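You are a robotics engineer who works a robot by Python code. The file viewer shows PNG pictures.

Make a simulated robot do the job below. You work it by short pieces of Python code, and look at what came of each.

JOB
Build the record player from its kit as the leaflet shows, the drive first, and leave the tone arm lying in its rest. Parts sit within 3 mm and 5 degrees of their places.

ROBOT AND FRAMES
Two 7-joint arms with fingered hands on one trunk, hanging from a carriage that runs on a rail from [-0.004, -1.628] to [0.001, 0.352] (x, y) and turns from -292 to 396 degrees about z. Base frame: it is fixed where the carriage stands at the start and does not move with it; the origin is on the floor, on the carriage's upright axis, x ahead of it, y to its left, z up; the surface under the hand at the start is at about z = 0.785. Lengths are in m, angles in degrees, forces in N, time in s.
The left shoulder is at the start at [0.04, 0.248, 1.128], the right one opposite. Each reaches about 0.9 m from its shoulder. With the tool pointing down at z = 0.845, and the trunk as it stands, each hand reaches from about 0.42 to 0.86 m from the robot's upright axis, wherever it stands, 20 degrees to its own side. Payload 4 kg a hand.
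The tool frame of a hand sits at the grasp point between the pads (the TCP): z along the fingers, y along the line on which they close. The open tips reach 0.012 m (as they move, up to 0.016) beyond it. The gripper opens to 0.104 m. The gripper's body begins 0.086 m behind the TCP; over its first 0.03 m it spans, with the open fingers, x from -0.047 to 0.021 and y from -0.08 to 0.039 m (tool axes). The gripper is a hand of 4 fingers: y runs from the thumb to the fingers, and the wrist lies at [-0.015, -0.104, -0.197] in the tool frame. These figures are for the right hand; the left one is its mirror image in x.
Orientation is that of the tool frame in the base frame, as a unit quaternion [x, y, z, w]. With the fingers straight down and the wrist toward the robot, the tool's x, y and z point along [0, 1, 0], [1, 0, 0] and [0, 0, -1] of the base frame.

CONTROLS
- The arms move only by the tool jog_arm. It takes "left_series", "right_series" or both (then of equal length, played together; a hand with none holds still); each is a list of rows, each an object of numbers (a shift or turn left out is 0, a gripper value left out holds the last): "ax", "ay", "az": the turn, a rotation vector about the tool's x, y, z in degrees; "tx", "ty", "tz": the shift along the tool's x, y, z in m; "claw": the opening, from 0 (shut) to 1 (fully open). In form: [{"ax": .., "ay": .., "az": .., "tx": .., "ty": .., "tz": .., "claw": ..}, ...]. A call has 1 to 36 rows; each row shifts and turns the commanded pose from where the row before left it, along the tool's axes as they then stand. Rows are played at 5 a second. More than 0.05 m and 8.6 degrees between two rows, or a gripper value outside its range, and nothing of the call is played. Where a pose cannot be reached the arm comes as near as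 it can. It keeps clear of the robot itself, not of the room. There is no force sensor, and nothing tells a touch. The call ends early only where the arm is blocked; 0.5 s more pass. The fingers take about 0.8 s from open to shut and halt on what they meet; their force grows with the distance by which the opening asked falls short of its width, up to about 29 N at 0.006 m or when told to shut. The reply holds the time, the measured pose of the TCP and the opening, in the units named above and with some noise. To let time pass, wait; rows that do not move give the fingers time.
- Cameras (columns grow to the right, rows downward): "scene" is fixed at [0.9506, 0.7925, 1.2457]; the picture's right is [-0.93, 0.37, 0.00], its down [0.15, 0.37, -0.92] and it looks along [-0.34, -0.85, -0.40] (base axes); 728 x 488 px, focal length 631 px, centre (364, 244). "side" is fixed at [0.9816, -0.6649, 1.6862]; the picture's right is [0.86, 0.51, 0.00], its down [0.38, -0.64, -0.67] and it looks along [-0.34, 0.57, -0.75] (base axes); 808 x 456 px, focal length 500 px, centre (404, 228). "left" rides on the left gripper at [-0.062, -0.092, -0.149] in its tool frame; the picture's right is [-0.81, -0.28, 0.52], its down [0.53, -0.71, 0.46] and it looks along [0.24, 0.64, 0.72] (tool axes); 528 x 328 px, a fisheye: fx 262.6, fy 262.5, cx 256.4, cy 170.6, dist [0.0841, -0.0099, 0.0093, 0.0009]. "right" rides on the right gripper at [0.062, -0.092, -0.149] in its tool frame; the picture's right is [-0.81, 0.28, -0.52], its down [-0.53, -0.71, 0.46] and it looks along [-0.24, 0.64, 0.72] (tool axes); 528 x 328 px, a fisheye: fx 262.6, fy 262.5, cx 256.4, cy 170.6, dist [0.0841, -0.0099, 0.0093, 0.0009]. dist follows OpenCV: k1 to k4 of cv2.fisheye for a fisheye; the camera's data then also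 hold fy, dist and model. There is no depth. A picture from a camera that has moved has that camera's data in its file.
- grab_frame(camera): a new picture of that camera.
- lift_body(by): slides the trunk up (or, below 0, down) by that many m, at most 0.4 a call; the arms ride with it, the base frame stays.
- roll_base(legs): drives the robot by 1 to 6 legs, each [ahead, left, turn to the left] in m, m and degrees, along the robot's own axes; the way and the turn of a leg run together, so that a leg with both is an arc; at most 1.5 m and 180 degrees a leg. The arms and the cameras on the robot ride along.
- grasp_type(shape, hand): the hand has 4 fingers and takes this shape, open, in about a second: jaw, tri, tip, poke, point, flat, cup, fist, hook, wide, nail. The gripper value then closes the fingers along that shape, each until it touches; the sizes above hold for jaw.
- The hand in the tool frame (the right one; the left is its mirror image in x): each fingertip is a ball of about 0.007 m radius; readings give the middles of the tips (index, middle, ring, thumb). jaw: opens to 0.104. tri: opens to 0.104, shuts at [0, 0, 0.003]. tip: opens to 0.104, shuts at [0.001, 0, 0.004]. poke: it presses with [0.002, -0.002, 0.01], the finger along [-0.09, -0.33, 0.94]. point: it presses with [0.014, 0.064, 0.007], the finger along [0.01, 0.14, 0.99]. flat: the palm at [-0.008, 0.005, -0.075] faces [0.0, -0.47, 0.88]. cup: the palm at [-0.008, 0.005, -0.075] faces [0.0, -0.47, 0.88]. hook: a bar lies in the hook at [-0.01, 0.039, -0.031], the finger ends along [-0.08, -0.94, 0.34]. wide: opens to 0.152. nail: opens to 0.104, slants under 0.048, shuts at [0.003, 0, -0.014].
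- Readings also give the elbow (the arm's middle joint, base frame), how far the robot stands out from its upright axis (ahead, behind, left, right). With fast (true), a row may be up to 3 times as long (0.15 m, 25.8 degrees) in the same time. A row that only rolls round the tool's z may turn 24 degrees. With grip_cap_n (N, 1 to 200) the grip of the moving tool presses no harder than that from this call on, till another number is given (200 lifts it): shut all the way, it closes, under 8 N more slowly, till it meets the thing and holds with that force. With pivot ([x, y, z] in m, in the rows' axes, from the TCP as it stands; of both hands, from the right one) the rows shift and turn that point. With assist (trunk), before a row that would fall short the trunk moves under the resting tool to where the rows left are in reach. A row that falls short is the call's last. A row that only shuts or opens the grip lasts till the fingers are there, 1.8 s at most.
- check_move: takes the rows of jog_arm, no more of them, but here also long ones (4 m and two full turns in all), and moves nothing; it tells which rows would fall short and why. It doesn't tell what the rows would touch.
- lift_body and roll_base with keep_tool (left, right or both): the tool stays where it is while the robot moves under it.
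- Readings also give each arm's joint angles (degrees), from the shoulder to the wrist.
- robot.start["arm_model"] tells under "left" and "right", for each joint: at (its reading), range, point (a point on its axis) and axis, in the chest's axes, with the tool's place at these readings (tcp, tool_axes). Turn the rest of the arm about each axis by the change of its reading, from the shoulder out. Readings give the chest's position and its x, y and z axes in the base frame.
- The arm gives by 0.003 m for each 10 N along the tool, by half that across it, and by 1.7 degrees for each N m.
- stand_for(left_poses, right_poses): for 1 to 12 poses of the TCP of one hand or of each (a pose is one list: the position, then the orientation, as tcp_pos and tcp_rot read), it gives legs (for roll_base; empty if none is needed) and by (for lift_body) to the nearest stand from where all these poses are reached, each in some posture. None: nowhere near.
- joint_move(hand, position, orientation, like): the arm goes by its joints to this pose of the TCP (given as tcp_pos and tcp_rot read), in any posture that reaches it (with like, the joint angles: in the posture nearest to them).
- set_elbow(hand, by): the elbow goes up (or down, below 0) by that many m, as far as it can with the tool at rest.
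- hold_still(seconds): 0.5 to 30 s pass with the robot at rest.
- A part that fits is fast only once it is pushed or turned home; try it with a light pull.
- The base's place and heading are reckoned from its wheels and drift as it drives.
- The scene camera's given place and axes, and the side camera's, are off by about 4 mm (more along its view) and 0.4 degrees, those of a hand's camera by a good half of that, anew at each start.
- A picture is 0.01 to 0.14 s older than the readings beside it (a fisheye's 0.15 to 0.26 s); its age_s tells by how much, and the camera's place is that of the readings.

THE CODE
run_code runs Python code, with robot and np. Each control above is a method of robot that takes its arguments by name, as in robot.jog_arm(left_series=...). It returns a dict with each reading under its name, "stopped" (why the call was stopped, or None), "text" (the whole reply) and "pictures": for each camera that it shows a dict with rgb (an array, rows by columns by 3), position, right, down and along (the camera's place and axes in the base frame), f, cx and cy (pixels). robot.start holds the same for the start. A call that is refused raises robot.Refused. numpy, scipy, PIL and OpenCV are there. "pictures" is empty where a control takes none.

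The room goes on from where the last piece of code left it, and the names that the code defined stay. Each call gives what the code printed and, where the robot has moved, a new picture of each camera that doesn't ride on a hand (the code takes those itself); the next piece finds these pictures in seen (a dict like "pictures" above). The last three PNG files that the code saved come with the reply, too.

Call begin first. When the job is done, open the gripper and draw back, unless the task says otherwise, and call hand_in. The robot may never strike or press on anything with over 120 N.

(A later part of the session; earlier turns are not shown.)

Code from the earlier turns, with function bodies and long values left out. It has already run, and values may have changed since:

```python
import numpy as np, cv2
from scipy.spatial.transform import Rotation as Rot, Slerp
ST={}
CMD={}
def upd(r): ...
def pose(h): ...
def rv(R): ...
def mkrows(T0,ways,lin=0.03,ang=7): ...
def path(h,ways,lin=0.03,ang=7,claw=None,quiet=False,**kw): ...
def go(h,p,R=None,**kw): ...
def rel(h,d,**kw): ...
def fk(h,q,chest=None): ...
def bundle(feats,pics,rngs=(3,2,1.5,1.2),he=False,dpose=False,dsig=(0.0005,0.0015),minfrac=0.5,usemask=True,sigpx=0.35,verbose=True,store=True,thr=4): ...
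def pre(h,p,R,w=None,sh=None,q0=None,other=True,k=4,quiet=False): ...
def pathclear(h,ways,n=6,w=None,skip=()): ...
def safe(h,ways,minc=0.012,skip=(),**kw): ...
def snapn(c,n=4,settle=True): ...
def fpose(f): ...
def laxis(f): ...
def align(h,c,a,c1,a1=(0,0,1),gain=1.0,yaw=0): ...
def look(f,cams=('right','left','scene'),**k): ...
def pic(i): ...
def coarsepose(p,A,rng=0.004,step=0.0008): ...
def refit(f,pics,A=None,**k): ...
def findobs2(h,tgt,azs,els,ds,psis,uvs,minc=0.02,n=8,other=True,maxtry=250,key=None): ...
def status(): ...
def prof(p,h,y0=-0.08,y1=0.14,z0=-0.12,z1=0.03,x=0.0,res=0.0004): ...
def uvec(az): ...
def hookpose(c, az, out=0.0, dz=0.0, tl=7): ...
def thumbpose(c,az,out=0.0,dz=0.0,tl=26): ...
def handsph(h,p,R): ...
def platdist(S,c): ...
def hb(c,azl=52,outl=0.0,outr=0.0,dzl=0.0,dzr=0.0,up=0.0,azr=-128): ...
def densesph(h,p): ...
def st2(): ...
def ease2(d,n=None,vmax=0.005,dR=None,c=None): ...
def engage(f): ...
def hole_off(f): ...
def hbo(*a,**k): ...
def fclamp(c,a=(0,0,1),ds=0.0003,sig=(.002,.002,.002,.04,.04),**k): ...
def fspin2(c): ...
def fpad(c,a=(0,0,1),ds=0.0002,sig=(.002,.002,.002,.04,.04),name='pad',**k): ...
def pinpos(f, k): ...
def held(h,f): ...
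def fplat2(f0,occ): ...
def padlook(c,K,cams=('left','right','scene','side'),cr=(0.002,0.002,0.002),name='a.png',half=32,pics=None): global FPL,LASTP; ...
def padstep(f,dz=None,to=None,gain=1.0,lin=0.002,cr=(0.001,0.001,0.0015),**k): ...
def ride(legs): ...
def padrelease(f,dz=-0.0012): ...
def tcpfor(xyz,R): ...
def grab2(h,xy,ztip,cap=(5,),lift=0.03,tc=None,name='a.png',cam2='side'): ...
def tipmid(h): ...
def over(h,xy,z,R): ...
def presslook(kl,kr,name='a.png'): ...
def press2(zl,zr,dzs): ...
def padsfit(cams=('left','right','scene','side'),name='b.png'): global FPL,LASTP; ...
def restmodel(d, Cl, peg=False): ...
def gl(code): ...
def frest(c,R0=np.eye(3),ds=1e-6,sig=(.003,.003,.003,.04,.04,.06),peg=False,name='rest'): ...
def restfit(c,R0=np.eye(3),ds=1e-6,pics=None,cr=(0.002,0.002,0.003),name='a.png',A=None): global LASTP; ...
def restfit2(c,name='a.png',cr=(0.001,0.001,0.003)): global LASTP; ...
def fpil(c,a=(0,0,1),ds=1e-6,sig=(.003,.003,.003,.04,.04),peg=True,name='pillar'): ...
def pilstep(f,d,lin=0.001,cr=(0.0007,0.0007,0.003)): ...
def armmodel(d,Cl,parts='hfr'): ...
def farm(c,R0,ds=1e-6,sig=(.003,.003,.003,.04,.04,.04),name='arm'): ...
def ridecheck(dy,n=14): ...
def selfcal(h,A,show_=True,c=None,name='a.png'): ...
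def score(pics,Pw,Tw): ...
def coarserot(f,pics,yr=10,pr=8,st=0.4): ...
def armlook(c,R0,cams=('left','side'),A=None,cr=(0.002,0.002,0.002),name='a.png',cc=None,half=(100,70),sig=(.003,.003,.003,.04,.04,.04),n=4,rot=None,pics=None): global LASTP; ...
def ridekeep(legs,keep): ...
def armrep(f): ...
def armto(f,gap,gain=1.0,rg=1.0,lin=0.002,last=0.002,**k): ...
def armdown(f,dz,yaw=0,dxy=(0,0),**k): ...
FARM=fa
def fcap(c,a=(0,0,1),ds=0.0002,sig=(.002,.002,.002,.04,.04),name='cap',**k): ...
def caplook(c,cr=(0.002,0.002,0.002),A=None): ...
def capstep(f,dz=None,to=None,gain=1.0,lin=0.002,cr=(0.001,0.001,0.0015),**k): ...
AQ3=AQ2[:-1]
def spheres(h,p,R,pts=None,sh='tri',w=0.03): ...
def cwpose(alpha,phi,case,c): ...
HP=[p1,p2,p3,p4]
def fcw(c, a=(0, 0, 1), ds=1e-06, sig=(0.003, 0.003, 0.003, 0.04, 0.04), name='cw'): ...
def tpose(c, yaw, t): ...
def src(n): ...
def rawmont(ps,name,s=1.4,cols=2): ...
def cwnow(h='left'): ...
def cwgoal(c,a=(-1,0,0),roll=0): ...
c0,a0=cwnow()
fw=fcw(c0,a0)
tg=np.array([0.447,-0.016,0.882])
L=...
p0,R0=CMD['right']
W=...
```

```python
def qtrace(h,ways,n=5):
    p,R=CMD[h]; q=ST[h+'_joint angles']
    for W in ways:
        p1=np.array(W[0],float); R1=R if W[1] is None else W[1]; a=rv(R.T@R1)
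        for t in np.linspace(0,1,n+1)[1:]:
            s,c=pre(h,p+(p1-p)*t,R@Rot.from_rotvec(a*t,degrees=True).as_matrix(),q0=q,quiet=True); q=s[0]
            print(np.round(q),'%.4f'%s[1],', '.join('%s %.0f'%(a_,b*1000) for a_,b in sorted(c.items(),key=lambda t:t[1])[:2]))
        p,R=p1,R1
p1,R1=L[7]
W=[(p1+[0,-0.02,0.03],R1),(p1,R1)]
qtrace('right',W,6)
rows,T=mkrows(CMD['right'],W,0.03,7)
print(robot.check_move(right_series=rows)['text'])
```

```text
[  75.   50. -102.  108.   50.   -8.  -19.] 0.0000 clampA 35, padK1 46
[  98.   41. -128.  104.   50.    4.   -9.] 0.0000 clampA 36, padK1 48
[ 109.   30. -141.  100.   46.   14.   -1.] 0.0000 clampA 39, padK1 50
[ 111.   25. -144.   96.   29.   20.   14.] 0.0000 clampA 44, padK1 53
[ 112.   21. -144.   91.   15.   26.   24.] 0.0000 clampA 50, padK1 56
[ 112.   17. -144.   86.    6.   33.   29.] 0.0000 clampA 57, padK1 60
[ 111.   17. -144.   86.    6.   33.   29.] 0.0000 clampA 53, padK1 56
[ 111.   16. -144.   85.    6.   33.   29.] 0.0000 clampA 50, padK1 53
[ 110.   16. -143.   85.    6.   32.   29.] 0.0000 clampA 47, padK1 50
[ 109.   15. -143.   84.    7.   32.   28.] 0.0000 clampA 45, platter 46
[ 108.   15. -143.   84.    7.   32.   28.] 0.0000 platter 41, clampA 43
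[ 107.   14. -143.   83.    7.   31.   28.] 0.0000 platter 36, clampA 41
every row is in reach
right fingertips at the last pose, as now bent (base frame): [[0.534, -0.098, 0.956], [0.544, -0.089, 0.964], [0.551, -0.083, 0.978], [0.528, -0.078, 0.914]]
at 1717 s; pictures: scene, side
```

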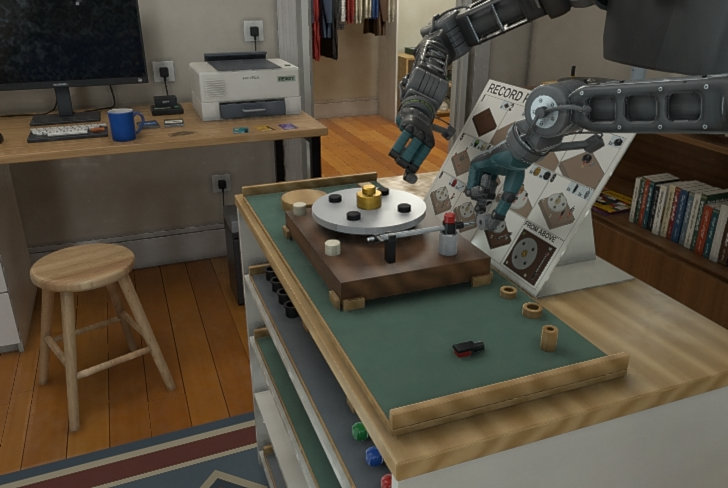

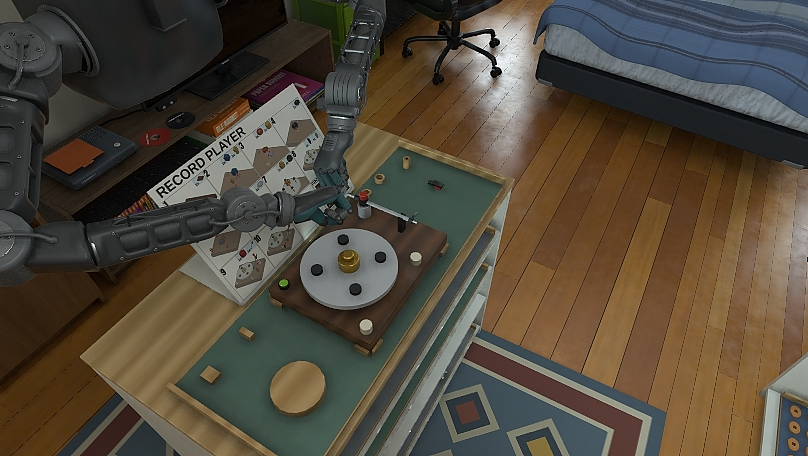

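```python
p0,R0=CMD['right']
safe('right',[(p0+[-0.015,-0.045,0.012],None)],minc=0.015,lin=0.01)
P=[snapn(cm,6,settle=(i==0)) for i,cm in enumerate(('left','right','scene','side'))]
for p in P[:2]: coarsepose(p,AQ3)
fw=fcw(fw.x[:3],laxis(fw)); refit(fw,P,A=AQ3,half=40,c=np.array([0.442,-0.016,0.882]))
print([a.name for a in AQ3]); print(fpose(FARM))
```

```text
path right ikerr 0.0000 [ 56.  60. -82. 116.  41. -11. -14.] clampA 35, padK1 46, leaf 55, platter 56
right p [ 0.5254 -0.1717  0.9383] err mm [-2.9  1.3  1.6] rot [ 0.3 -0.   0.3] w 0.0001 elb [0.1947, -0.5905, 1.1437] J [55.3, 60.5, -82.0, 116.5, 41.0, -11.1, -13.5] chz 1.2456
cw [428.78 -16.79 881.33] axis [-0.9998  0.0152 -0.0133] dims [13.1  15.3   3.76] n [39, 8, 52, 43]
dpose [('left', [1.6, -0.5, 0.0, 1.9, -1.3, -2.6]), ('right', [-4.0, -0.2, 2.1, 3.4, 1.6, 1.0])]
['Aplinth', 'AknobA', 'AknobB', 'AlampA', 'Arest', 'Aarm', 'Apilb']
(array([ 0.4924, -0.0156,  0.8821]), array([[ 1.    , -0.0008,  0.0022],
       [ 0.0009,  1.    , -0.0057],
       [-0.0022,  0.0058,  1.    ]]))
at 1719 s; pictures: scene, side, a.png
```

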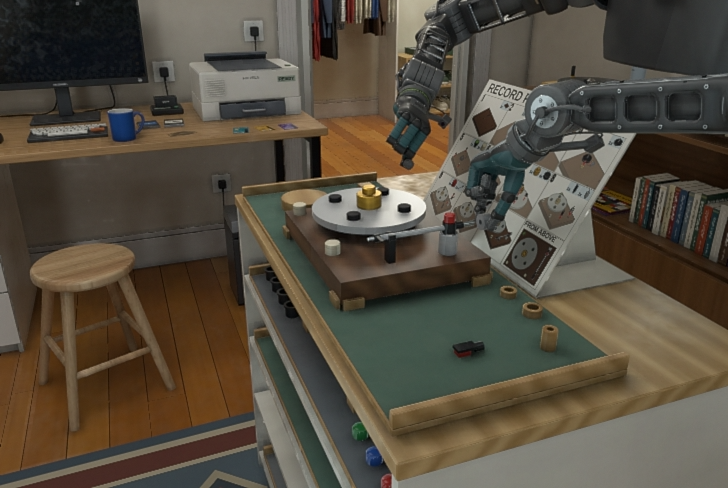

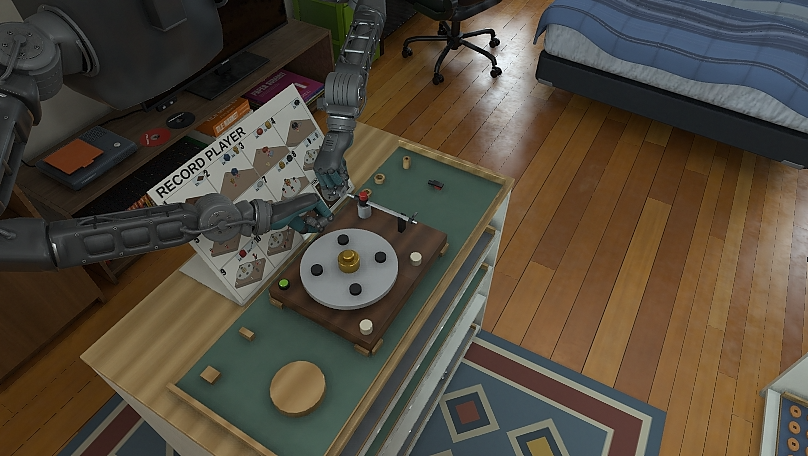

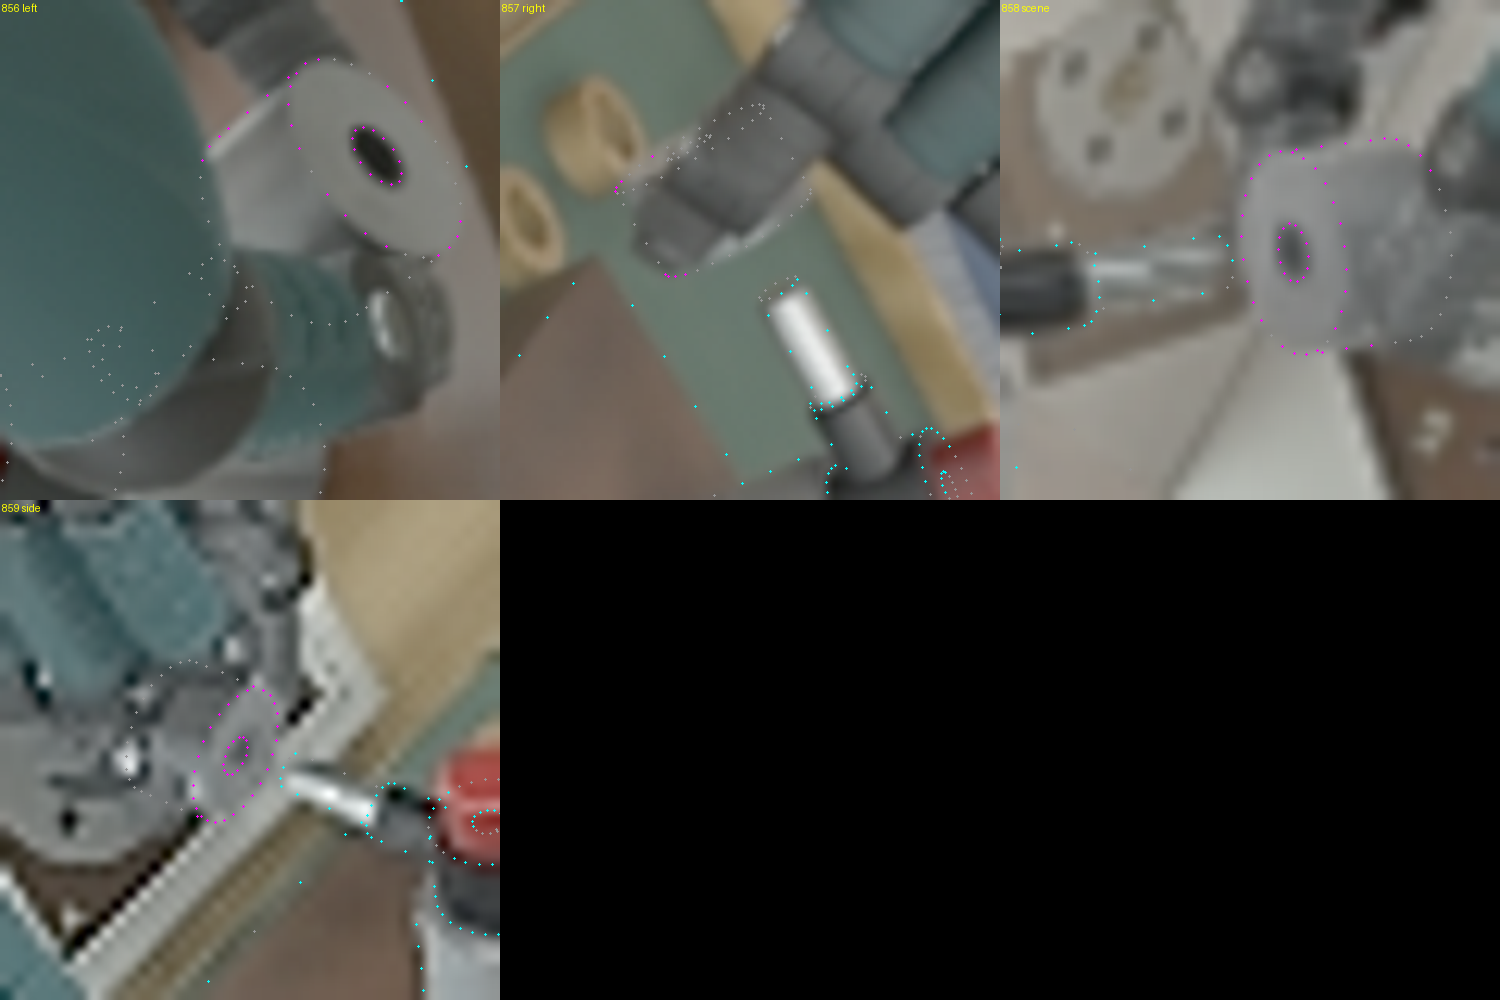

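```python
am=np.array([-1,0.004,-0.014]); am/=np.linalg.norm(am)
p,R=align('left',np.array([0.4286,-0.0167,0.8812]),am,[0.4382,-0.0158,0.8822],np.array([-1,0,0.002]))
path('left',[(np.r_[CMD['left'][0][0],p[1:]],R,0.002),(p,R,0.002)])
def cwlook(c,a,name='a.png',n=6):
    global fw
    P=[snapn(cm,n,settle=(i==0)) for i,cm in enumerate(('left','right','scene','side'))]
    for p in P[:2]: coarsepose(p,AQ3)
    fw=fcw(c,a,sig=(.003,.003,.003,.02,.02)); refit(fw,P,A=AQ3,half=30,c=np.array([0.448,-0.016,0.882]),name=name)
    print('held',held('left',fw)*1000, CMD['left'][1].T@laxis(fw), ST['left_fingertips'][0],ST['left_fingertips'][3])
cwlook([0.4382,-0.0158,0.8822],[-1,0,0])
```

```text
left p [ 0.4373 -0.017   0.8848] err mm [ 1.7 -0.6 -0.5] rot [-0.2  0.2  0.1] w 0.0187 elb [0.253, 0.399, 1.1532] J [67.0, 49.2, -91.6, 116.3, 70.3, -40.7, -26.2] chz 1.2456
cw [438.73 -15.72 882.05] axis [-1.      0.005   0.0076] dims [13.1  15.3   3.76] n [44, 9, 47, 32]
dpose [('left', [2.0, -0.4, -0.4, -1.0, -0.1, 0.2]), ('right', [-3.9, 0.0, 2.2, 3.6, 2.1, 0.5])]
held [ 2.2478 -0.619   3.8676] [-0.9678 -0.0148 -0.2514] [-0.0004, 0.0148, 0.0047] [0.0001, -0.0192, 0.0036]
at 1721 s; pictures: scene, side, a.png
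```

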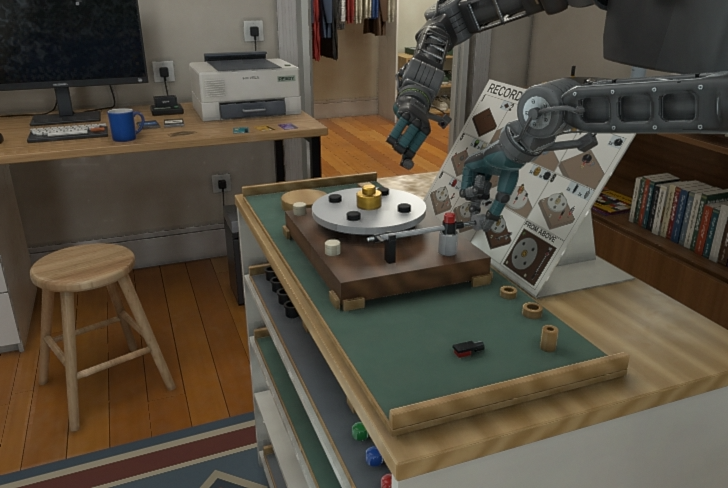

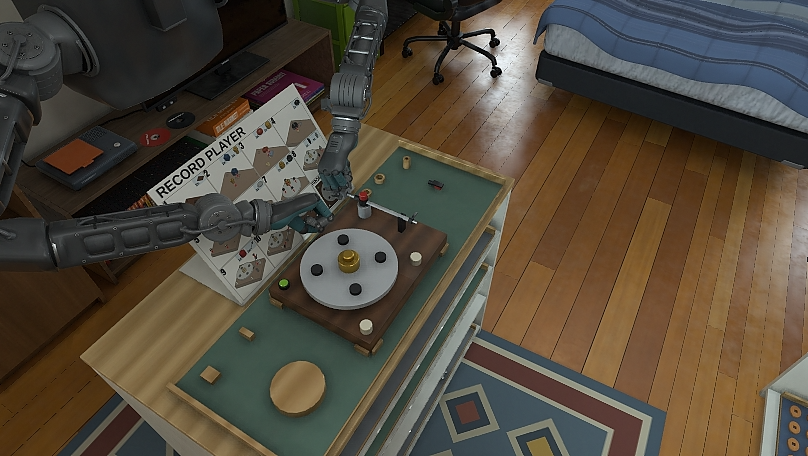

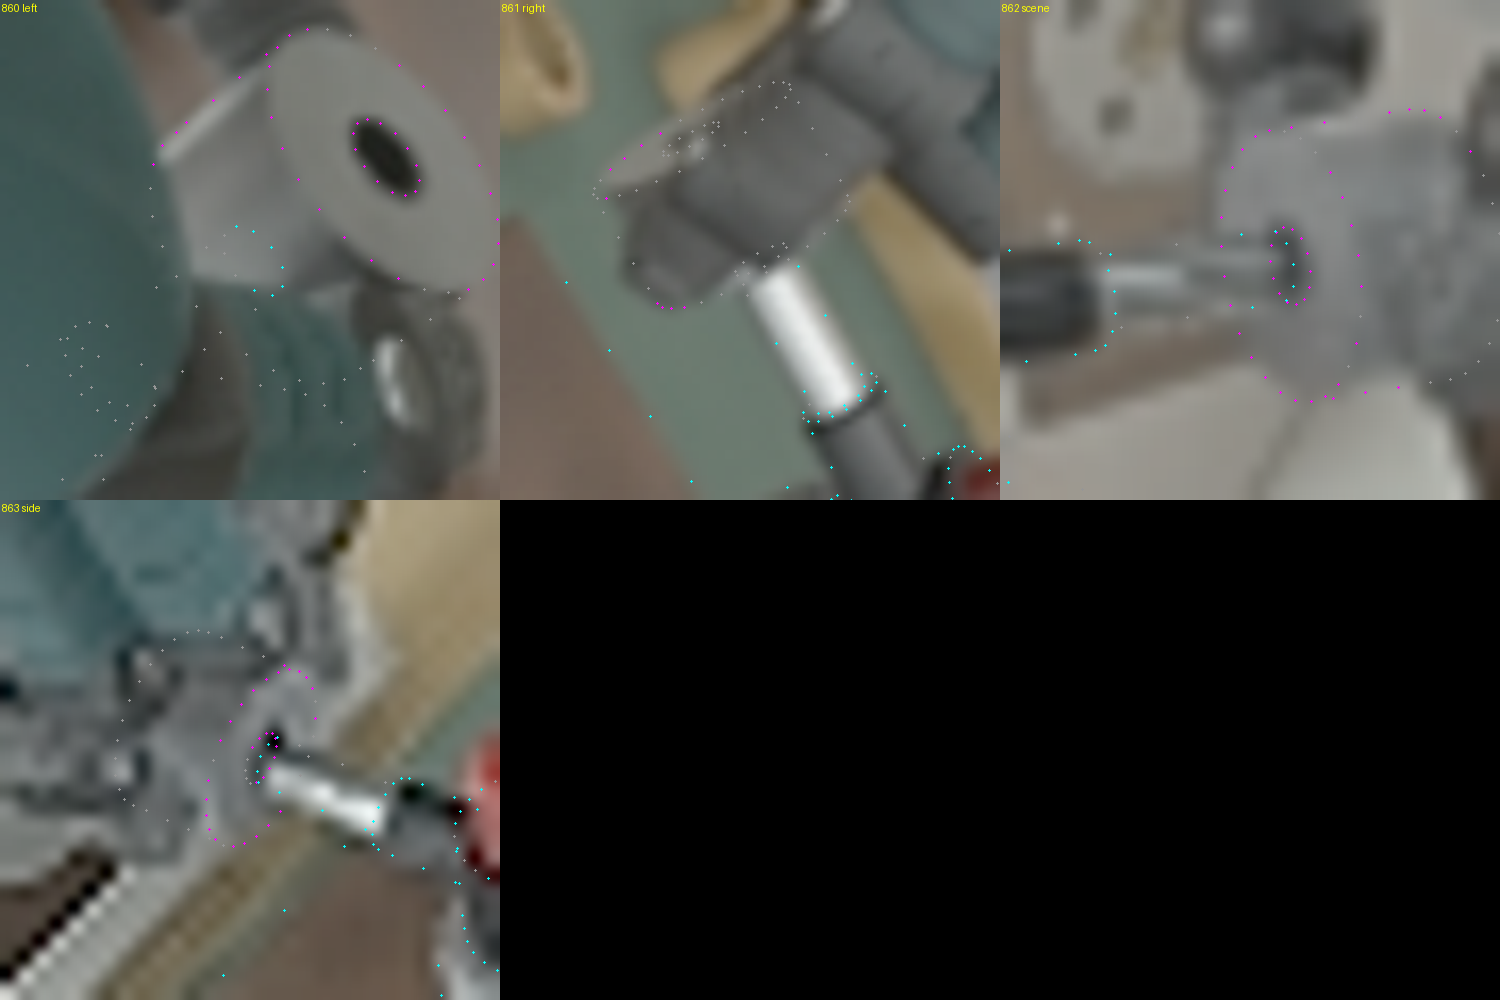

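```python
def pushx(h,ds,axis=(1,0,0)):
    base=CMD[h][0].copy(); axis=np.array(axis,float)
    for d in ds:
        go(h,base+axis*d,lin=0.001,quiet=True); upd(robot.hold_still(seconds=0.5))
        p,R=pose(h); f_=fk(h,ST[h+'_joint angles'])[0]
        print('d %.1f'%(d*1000),'err',np.round((p-CMD[h][0])*1000,1),'fk',np.round((f_-CMD[h][0])*1000,1),'rot',np.round(rv(R@CMD[h][1].T),1),'tips',np.round(np.array(ST[h+'_fingertips'])[[0,3]]*1000,1).tolist(),'w',ST[h+'_width'])
pushx('left',[0.0015,0.003,0.0045])
cwlook([0.4432,-0.0157,0.8821],[-1,0,0])
```

```text
d 1.5 err [3.7 0.1 0.8] fk [ 1.9 -0.8  0.6] rot [-0.1  0.3  0.1] tips [[-0.4, 14.8, 4.7], [0.1, -19.2, 3.6]] w 0.0189
d 3.0 err [ 1.6 -0.1  1.3] fk [ 1.2 -0.8  0.1] rot [-0.1  0.3  0.1] tips [[-0.4, 14.8, 4.7], [0.1, -19.2, 3.6]] w 0.0189
d 4.5 err [ 0.4 -0.7 -0.5] fk [ 0.3 -0.1 -0.5] rot [-0.1  0.3  0.1] tips [[-0.4, 14.8, 4.7], [-1.8, -19.4, 2.9]] w 0.019
cw [442.44 -15.93 881.84] axis [-0.9997 -0.0108  0.0237] dims [13.1  15.3   3.76] n [43, 10, 51, 35]
dpose [('left', [1.5, -0.2, -0.3, -1.5, -0.5, 0.2]), ('right', [-4.2, 0.1, 2.5, 1.7, 0.5, 1.0])]
held [ 1.4276 -0.4118  3.8798] [-0.9637  0.0009 -0.267 ] [-0.0004, 0.0148, 0.0047] [-0.0018, -0.0194, 0.0029]
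at 1725 s; pictures: scene, side, a.png
```

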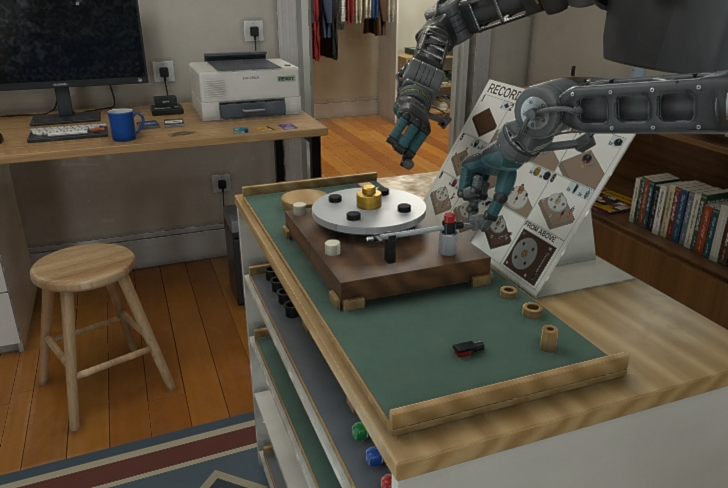

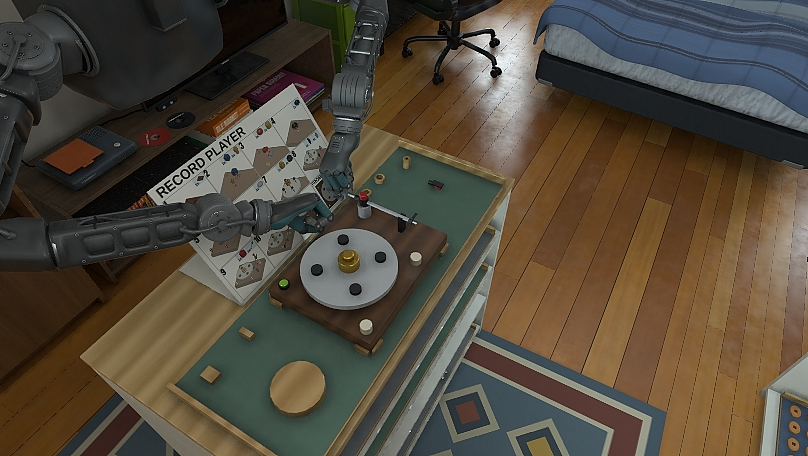

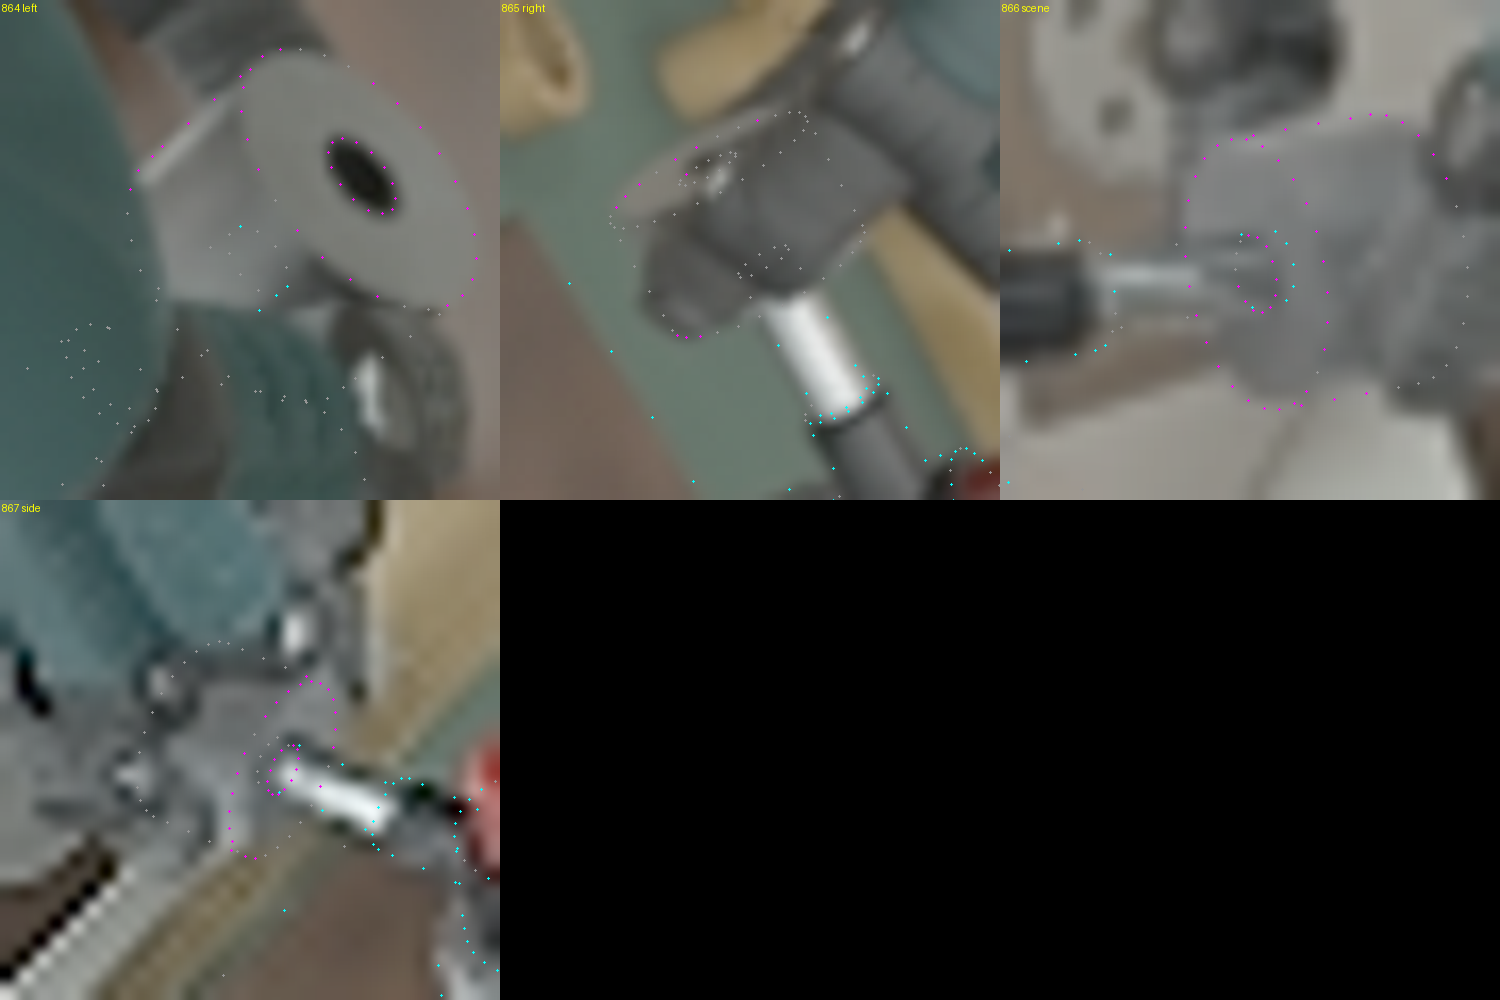

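```python
AQ4=[a for a in AQ3 if a.name!='Aarm']
print(type(HP))
def getp(ids): return [HP[i] if isinstance(HP,dict) else [p for p in HP if p['id']==i][0] for i in ids]
for ids in([860,861,862,863],[864,865,866,867]):
    P=getp(ids)[1:]
    fa=armlook(*fpose(FARM),A=AQ4,pics=P,name='a.png' if ids[0]==860 else 'b.png',half=(60,40),cc=np.array([0.49,-0.016,0.882]))
```

```text
<class 'list'>
Traceback (most recent call last):
  File "code325", line 5, in <module>
    P=getp(ids)[1:]
      ~~~~^^^^^
  File "code325", line 3, in getp
    def getp(ids): return [HP[i] if isinstance(HP,dict) else [p for p in HP if p['id']==i][0] for i in ids]
                                                             ~~~~~~~~~~~~~~~~~~~~~~~~~~~~~^^^
IndexError: list index out of range
at 1725 s; pictures: none, as the robot has not moved
```

```python
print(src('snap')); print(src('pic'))
P=LASTP[1:]
fa=armlook(*fpose(FARM),A=AQ4,pics=P,name='a.png',half=(60,40),cc=np.array([0.51,-0.016,0.882]))
try:
    P=[pic(i) for i in(861,862,863)]
    fa0=armlook(*fpose(FARM),A=AQ4,pics=P,name='b.png',half=(60,40),cc=np.array([0.51,-0.016,0.882]))
except Exception as e: print(e)
```

```text
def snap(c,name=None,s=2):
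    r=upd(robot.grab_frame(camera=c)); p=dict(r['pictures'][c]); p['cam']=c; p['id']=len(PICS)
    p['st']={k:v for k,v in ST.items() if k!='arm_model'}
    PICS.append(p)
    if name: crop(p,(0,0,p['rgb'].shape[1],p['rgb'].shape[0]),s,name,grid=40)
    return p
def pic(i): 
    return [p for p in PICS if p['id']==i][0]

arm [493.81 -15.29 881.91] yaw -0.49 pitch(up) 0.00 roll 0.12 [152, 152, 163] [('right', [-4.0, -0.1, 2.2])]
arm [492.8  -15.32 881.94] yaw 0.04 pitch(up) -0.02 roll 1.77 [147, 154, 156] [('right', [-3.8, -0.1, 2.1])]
at 1725 s; pictures: a.png, b.png
```

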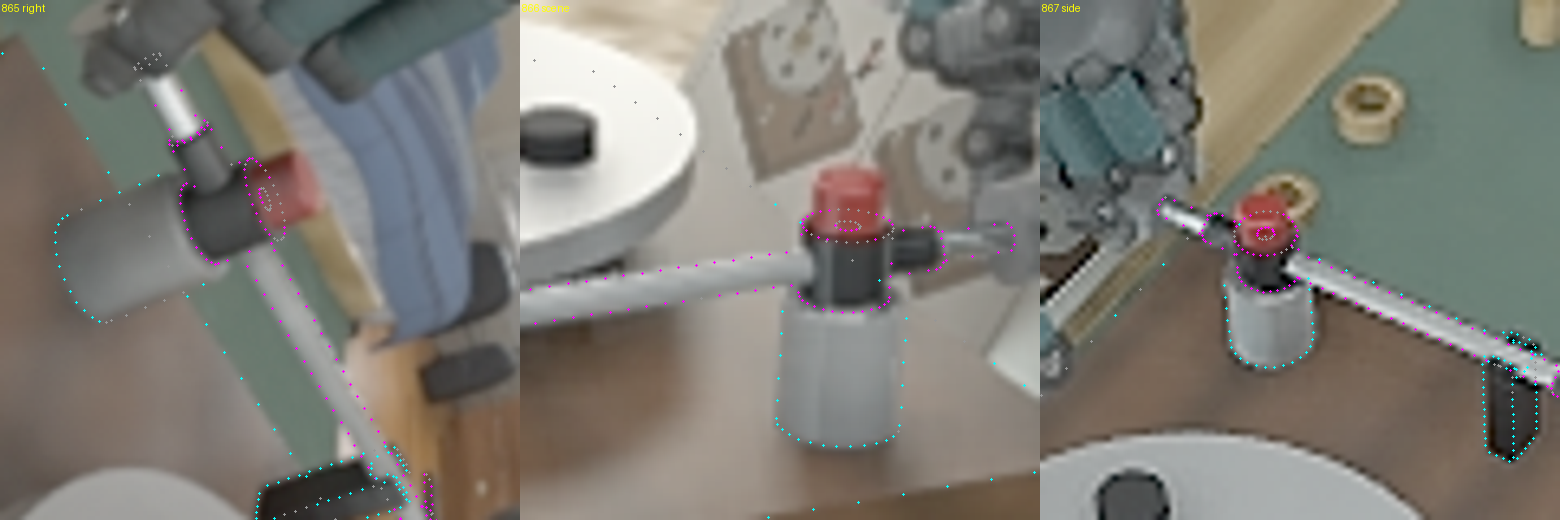

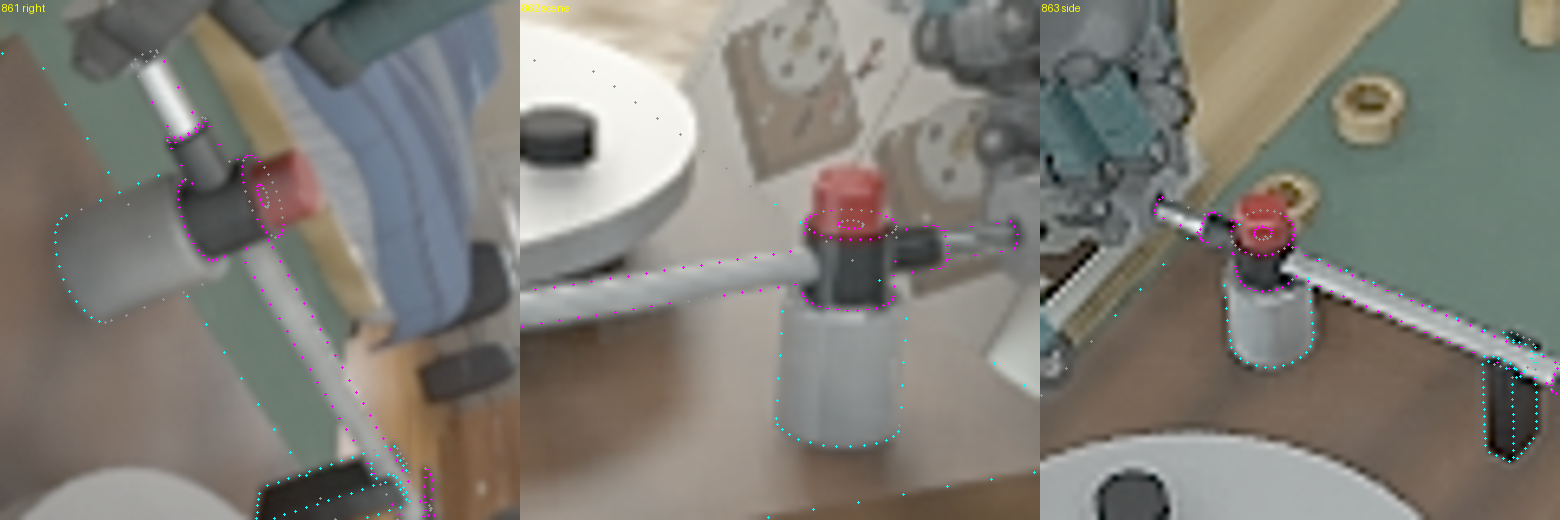

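```python
pushx('left',[-0.0025])
def both(c,a,fa,name='a.png',n=6,cc=(0.455,-0.016,0.882),half=36):
    global fw,LASTP
    P=[snapn(cm,n,settle=(i==0)) for i,cm in enumerate(('left','right','scene','side'))]; LASTP=P
    for p in P[:2]: coarsepose(p,AQ4)
    bundle(AQ4,P,rngs=(3,2,1.5),dpose=True,minfrac=0.1,thr=2.5,verbose=False)
    f=armlook(*fpose(fa),A=AQ4,pics=P[1:],name=None,cr=(0.001,0.001,0.001))
    fw=fcw(c,a,sig=(.003,.003,.003,.02,.02)); t,R=fpose(f)
    refit(fw,P,A=AQ4,half=half,c=np.array(cc),name=name,extra=[f])
    print('stub end',np.round((t-R[:,0]*0.0443)*1000,2),'bore mouth',np.round((fw.x[:3]-laxis(fw)*0.00765)*1000,2),'held',np.round(held('left',fw)*1000,1))
    return f
fa=both([0.4405,-0.0158,0.8820],[-1,0,0],fa)
```

```text
d -2.5 err [1.3 0.2 1.3] fk [ 0.4 -0.  -0.2] rot [-0.1  0.3  0.1] tips [[-0.4, 14.8, 4.7], [0.0, -19.0, 3.2]] w 0.0189
arm [493.54 -15.07 881.87] yaw -0.75 pitch(up) 0.00 roll -0.76 [145, 150, 162] [('right', [-3.8, 0.1, 2.1])]
cw [440.1  -16.1  882.68] axis [-0.9999  0.0079  0.0063] dims [13.1  15.3   3.76] n [43, 13, 47, 34]
dpose [('left', [1.4, -0.5, 0.1, -1.5, -0.1, 0.5]), ('right', [-3.8, 0.2, 2.2, 2.7, 1.1, 0.4])]
stub end [449.24 -14.49 881.87] bore mouth [447.75 -16.16 882.63] held [ 1.8 -0.2  3.1]
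at 1727 s; pictures: scene, side, a.png
```

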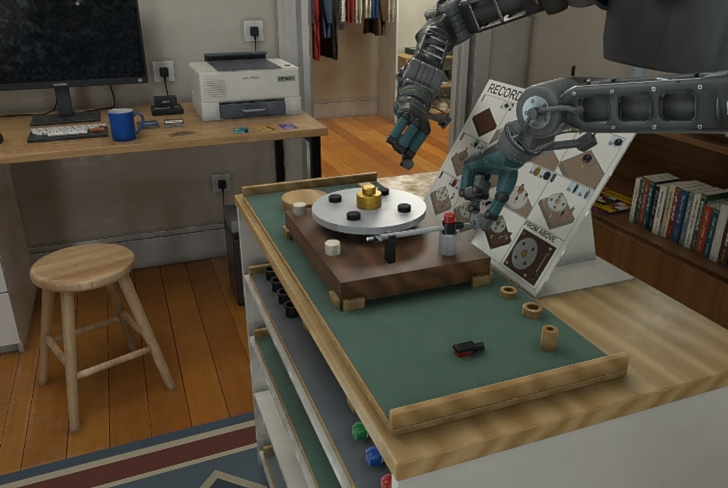

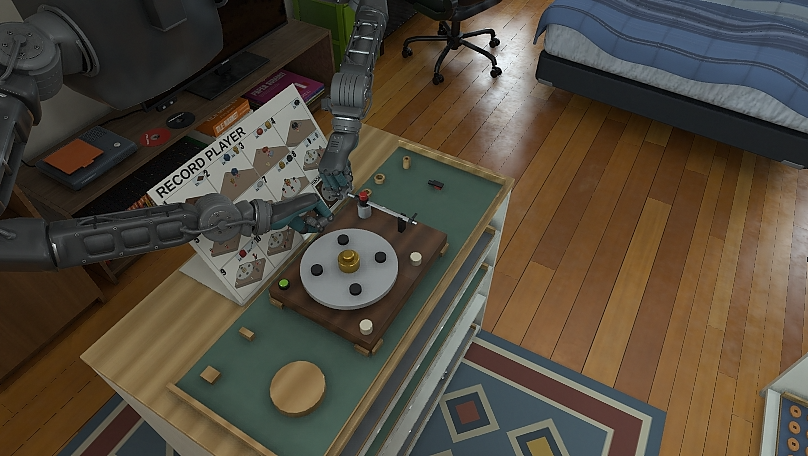

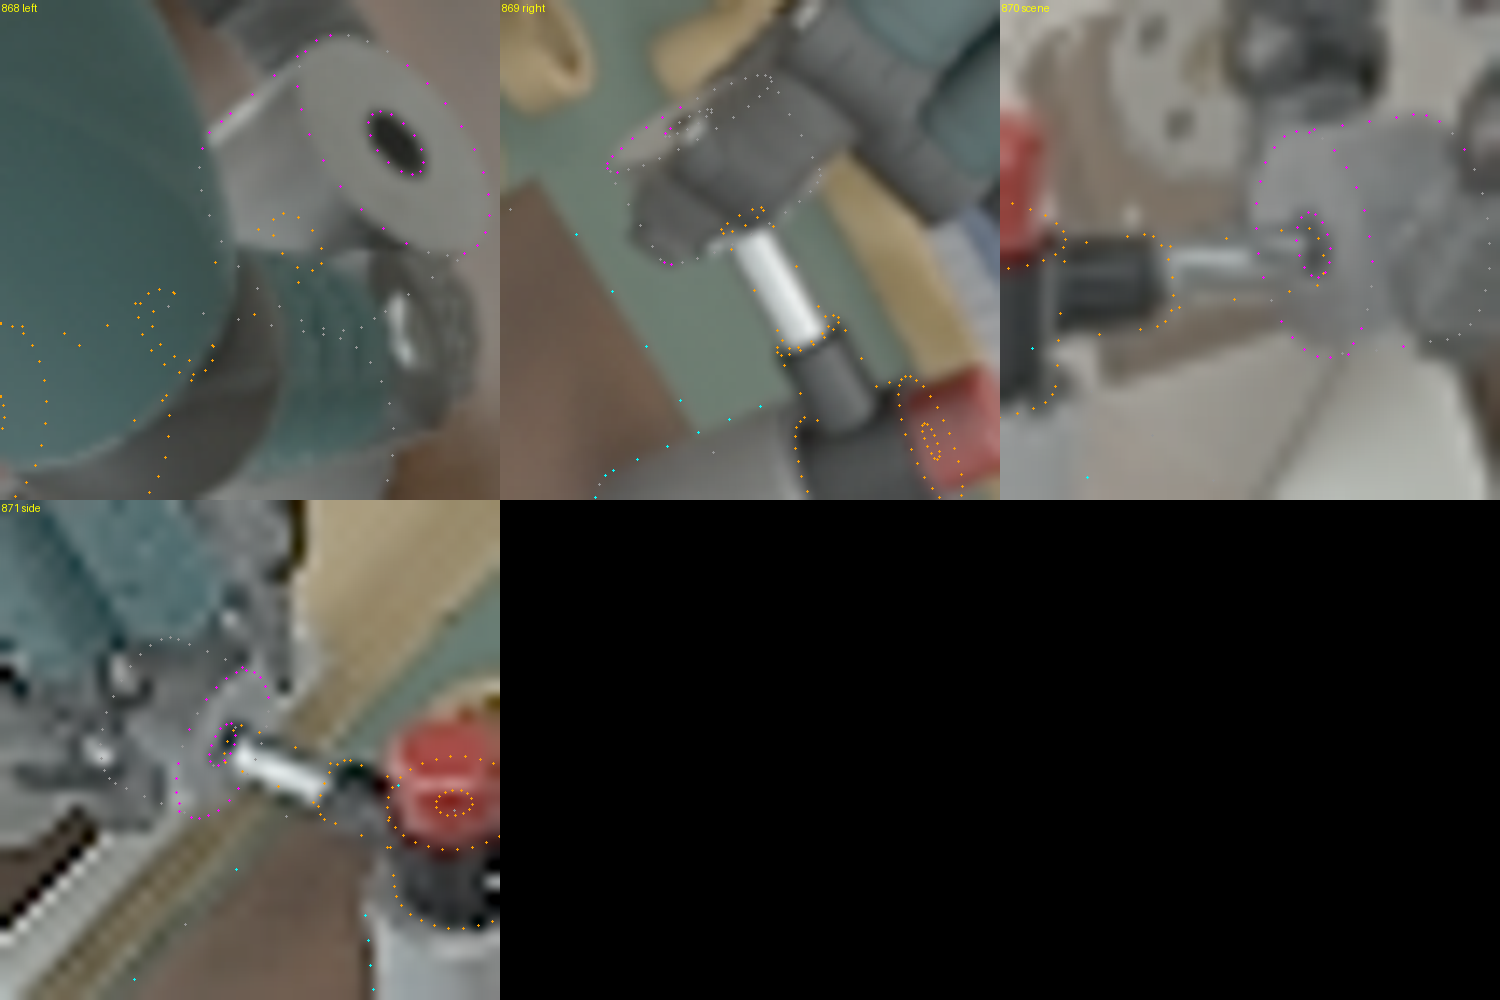

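```python
rel('left',[-0.001,0.0014,-0.0002],lin=0.001,quiet=True)
rel('left',[0.0012,0,0],lin=0.001)
fa=both([0.4403,-0.0147,0.8820],[-1,0,0],fa)
```

```text
left p [ 0.4389 -0.0156  0.8853] err mm [ 1.1 -0.6  0.2] rot [-0.1  0.2  0.1] w 0.0189 elb [0.2548, 0.3989, 1.1526] J [67.0, 49.2, -91.5, 116.0, 70.8, -40.7, -26.8] chz 1.2456
arm [493.51 -15.04 881.87] yaw -0.76 pitch(up) 0.03 roll -1.84 [148, 151, 162] [('right', [-3.9, -0.1, 2.2])]
cw [440.73 -14.49 882.32] axis [-1.      0.0076  0.0053] dims [13.1  15.3   3.76] n [41, 13, 48, 33]
dpose [('left', [2.1, -0.6, -0.5, -2.0, 0.2, -0.2]), ('right', [-3.8, 0.2, 2.1, 3.3, 1.3, 0.5])]
stub end [449.21 -14.45 881.85] bore mouth [448.38 -14.55 882.28] held [ 2.2 -0.4  3.4]
at 1729 s; pictures: scene, side, a.png
```

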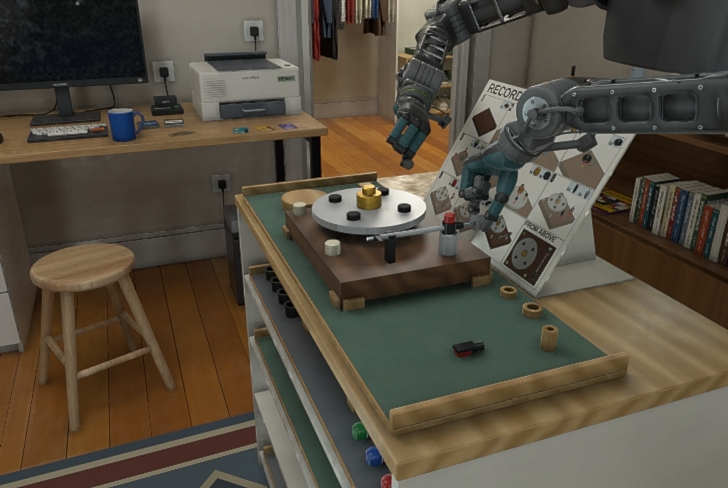

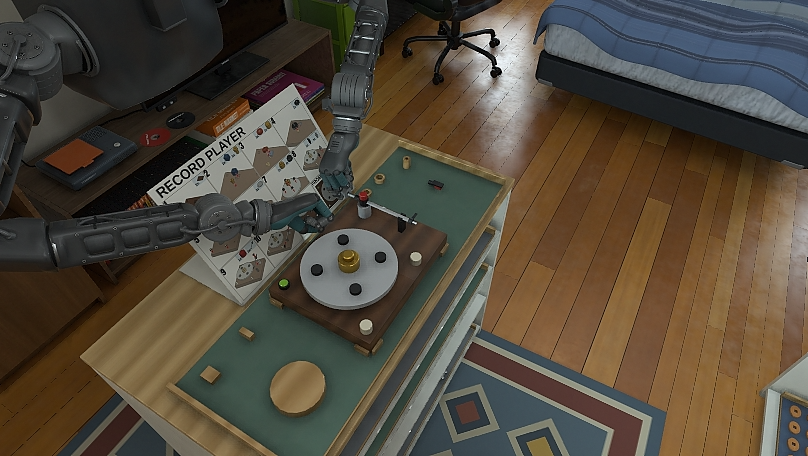

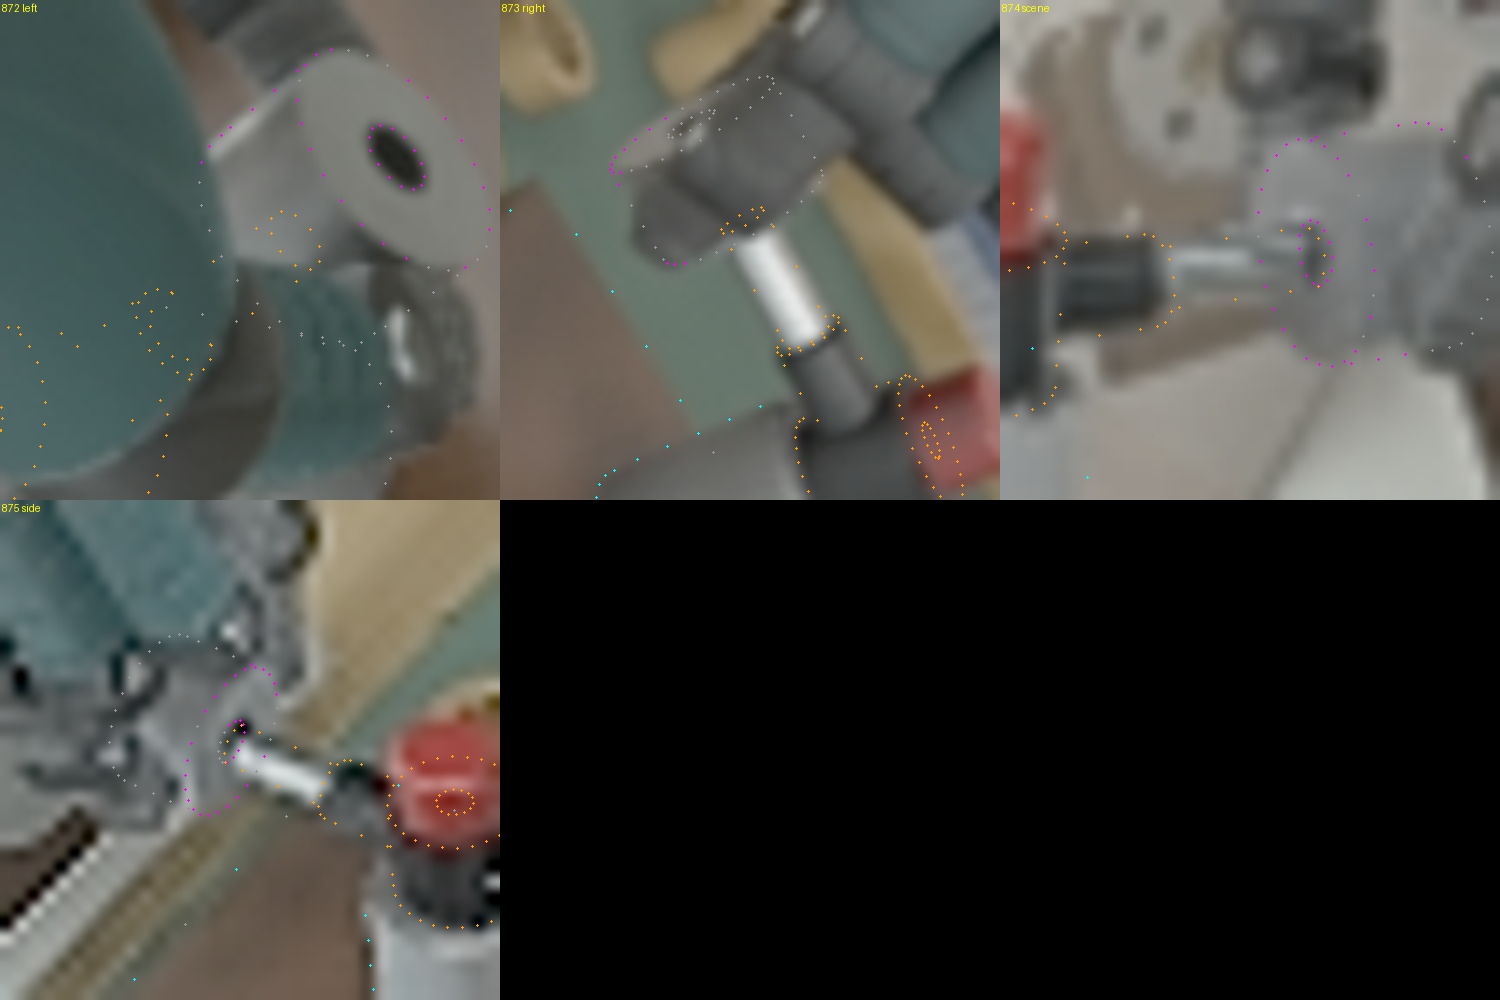

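```python
rel('left',[0,0,-0.0003],lin=0.001,quiet=True)
pushx('left',[0.001,0.002,0.003,0.004])
fa=both([0.4445,-0.0146,0.8820],[-1,0,0],fa)
```

```text
d 1.0 err [ 1.9 -0.3  1.6] fk [ 0.7 -0.1 -0.3] rot [-0.1  0.3  0. ] tips [[-0.4, 14.8, 4.7], [0.0, -19.0, 3.2]] w 0.0189
d 2.0 err [ 0.9 -2.2  0.5] fk [ 1.  -1.1  0.1] rot [-0.1  0.3  0. ] tips [[-0.4, 14.8, 4.7], [0.0, -19.0, 3.2]] w 0.0189
d 3.0 err [ 1.3 -0.1 -0.2] fk [ 1.4 -0.5  0.3] rot [-0.1  0.3  0. ] tips [[0.4, 16.1, 4.0], [0.0, -17.9, 3.1]] w 0.0192
d 4.0 err [ 2.1 -1.3  1.4] fk [ 1.2 -1.3  0.6] rot [-0.1  0.3  0. ] tips [[-0.8, 14.9, 4.4], [-0.5, -17.6, 3.5]] w 0.0187
arm [493.48 -15.17 882.13] yaw -1.02 pitch(up) -0.11 roll -2.04 [145, 148, 163] [('right', [-3.9, -0.2, 2.3])]
cw [444.9  -15.79 882.09] axis [-0.9999 -0.0125  0.0086] dims [13.1  15.3   3.76] n [32, 10, 41, 34]
dpose [('left', [2.2, -0.9, 0.3, -1.5, 0.1, 0.6]), ('right', [-4.0, -0.1, 2.3, 2.9, 1.8, 0.7])]
stub end [449.19 -14.38 882.22] bore mouth [452.55 -15.7  882.03] held [2.3 0.9 3.3]
at 1734 s; pictures: scene, side, a.png
```

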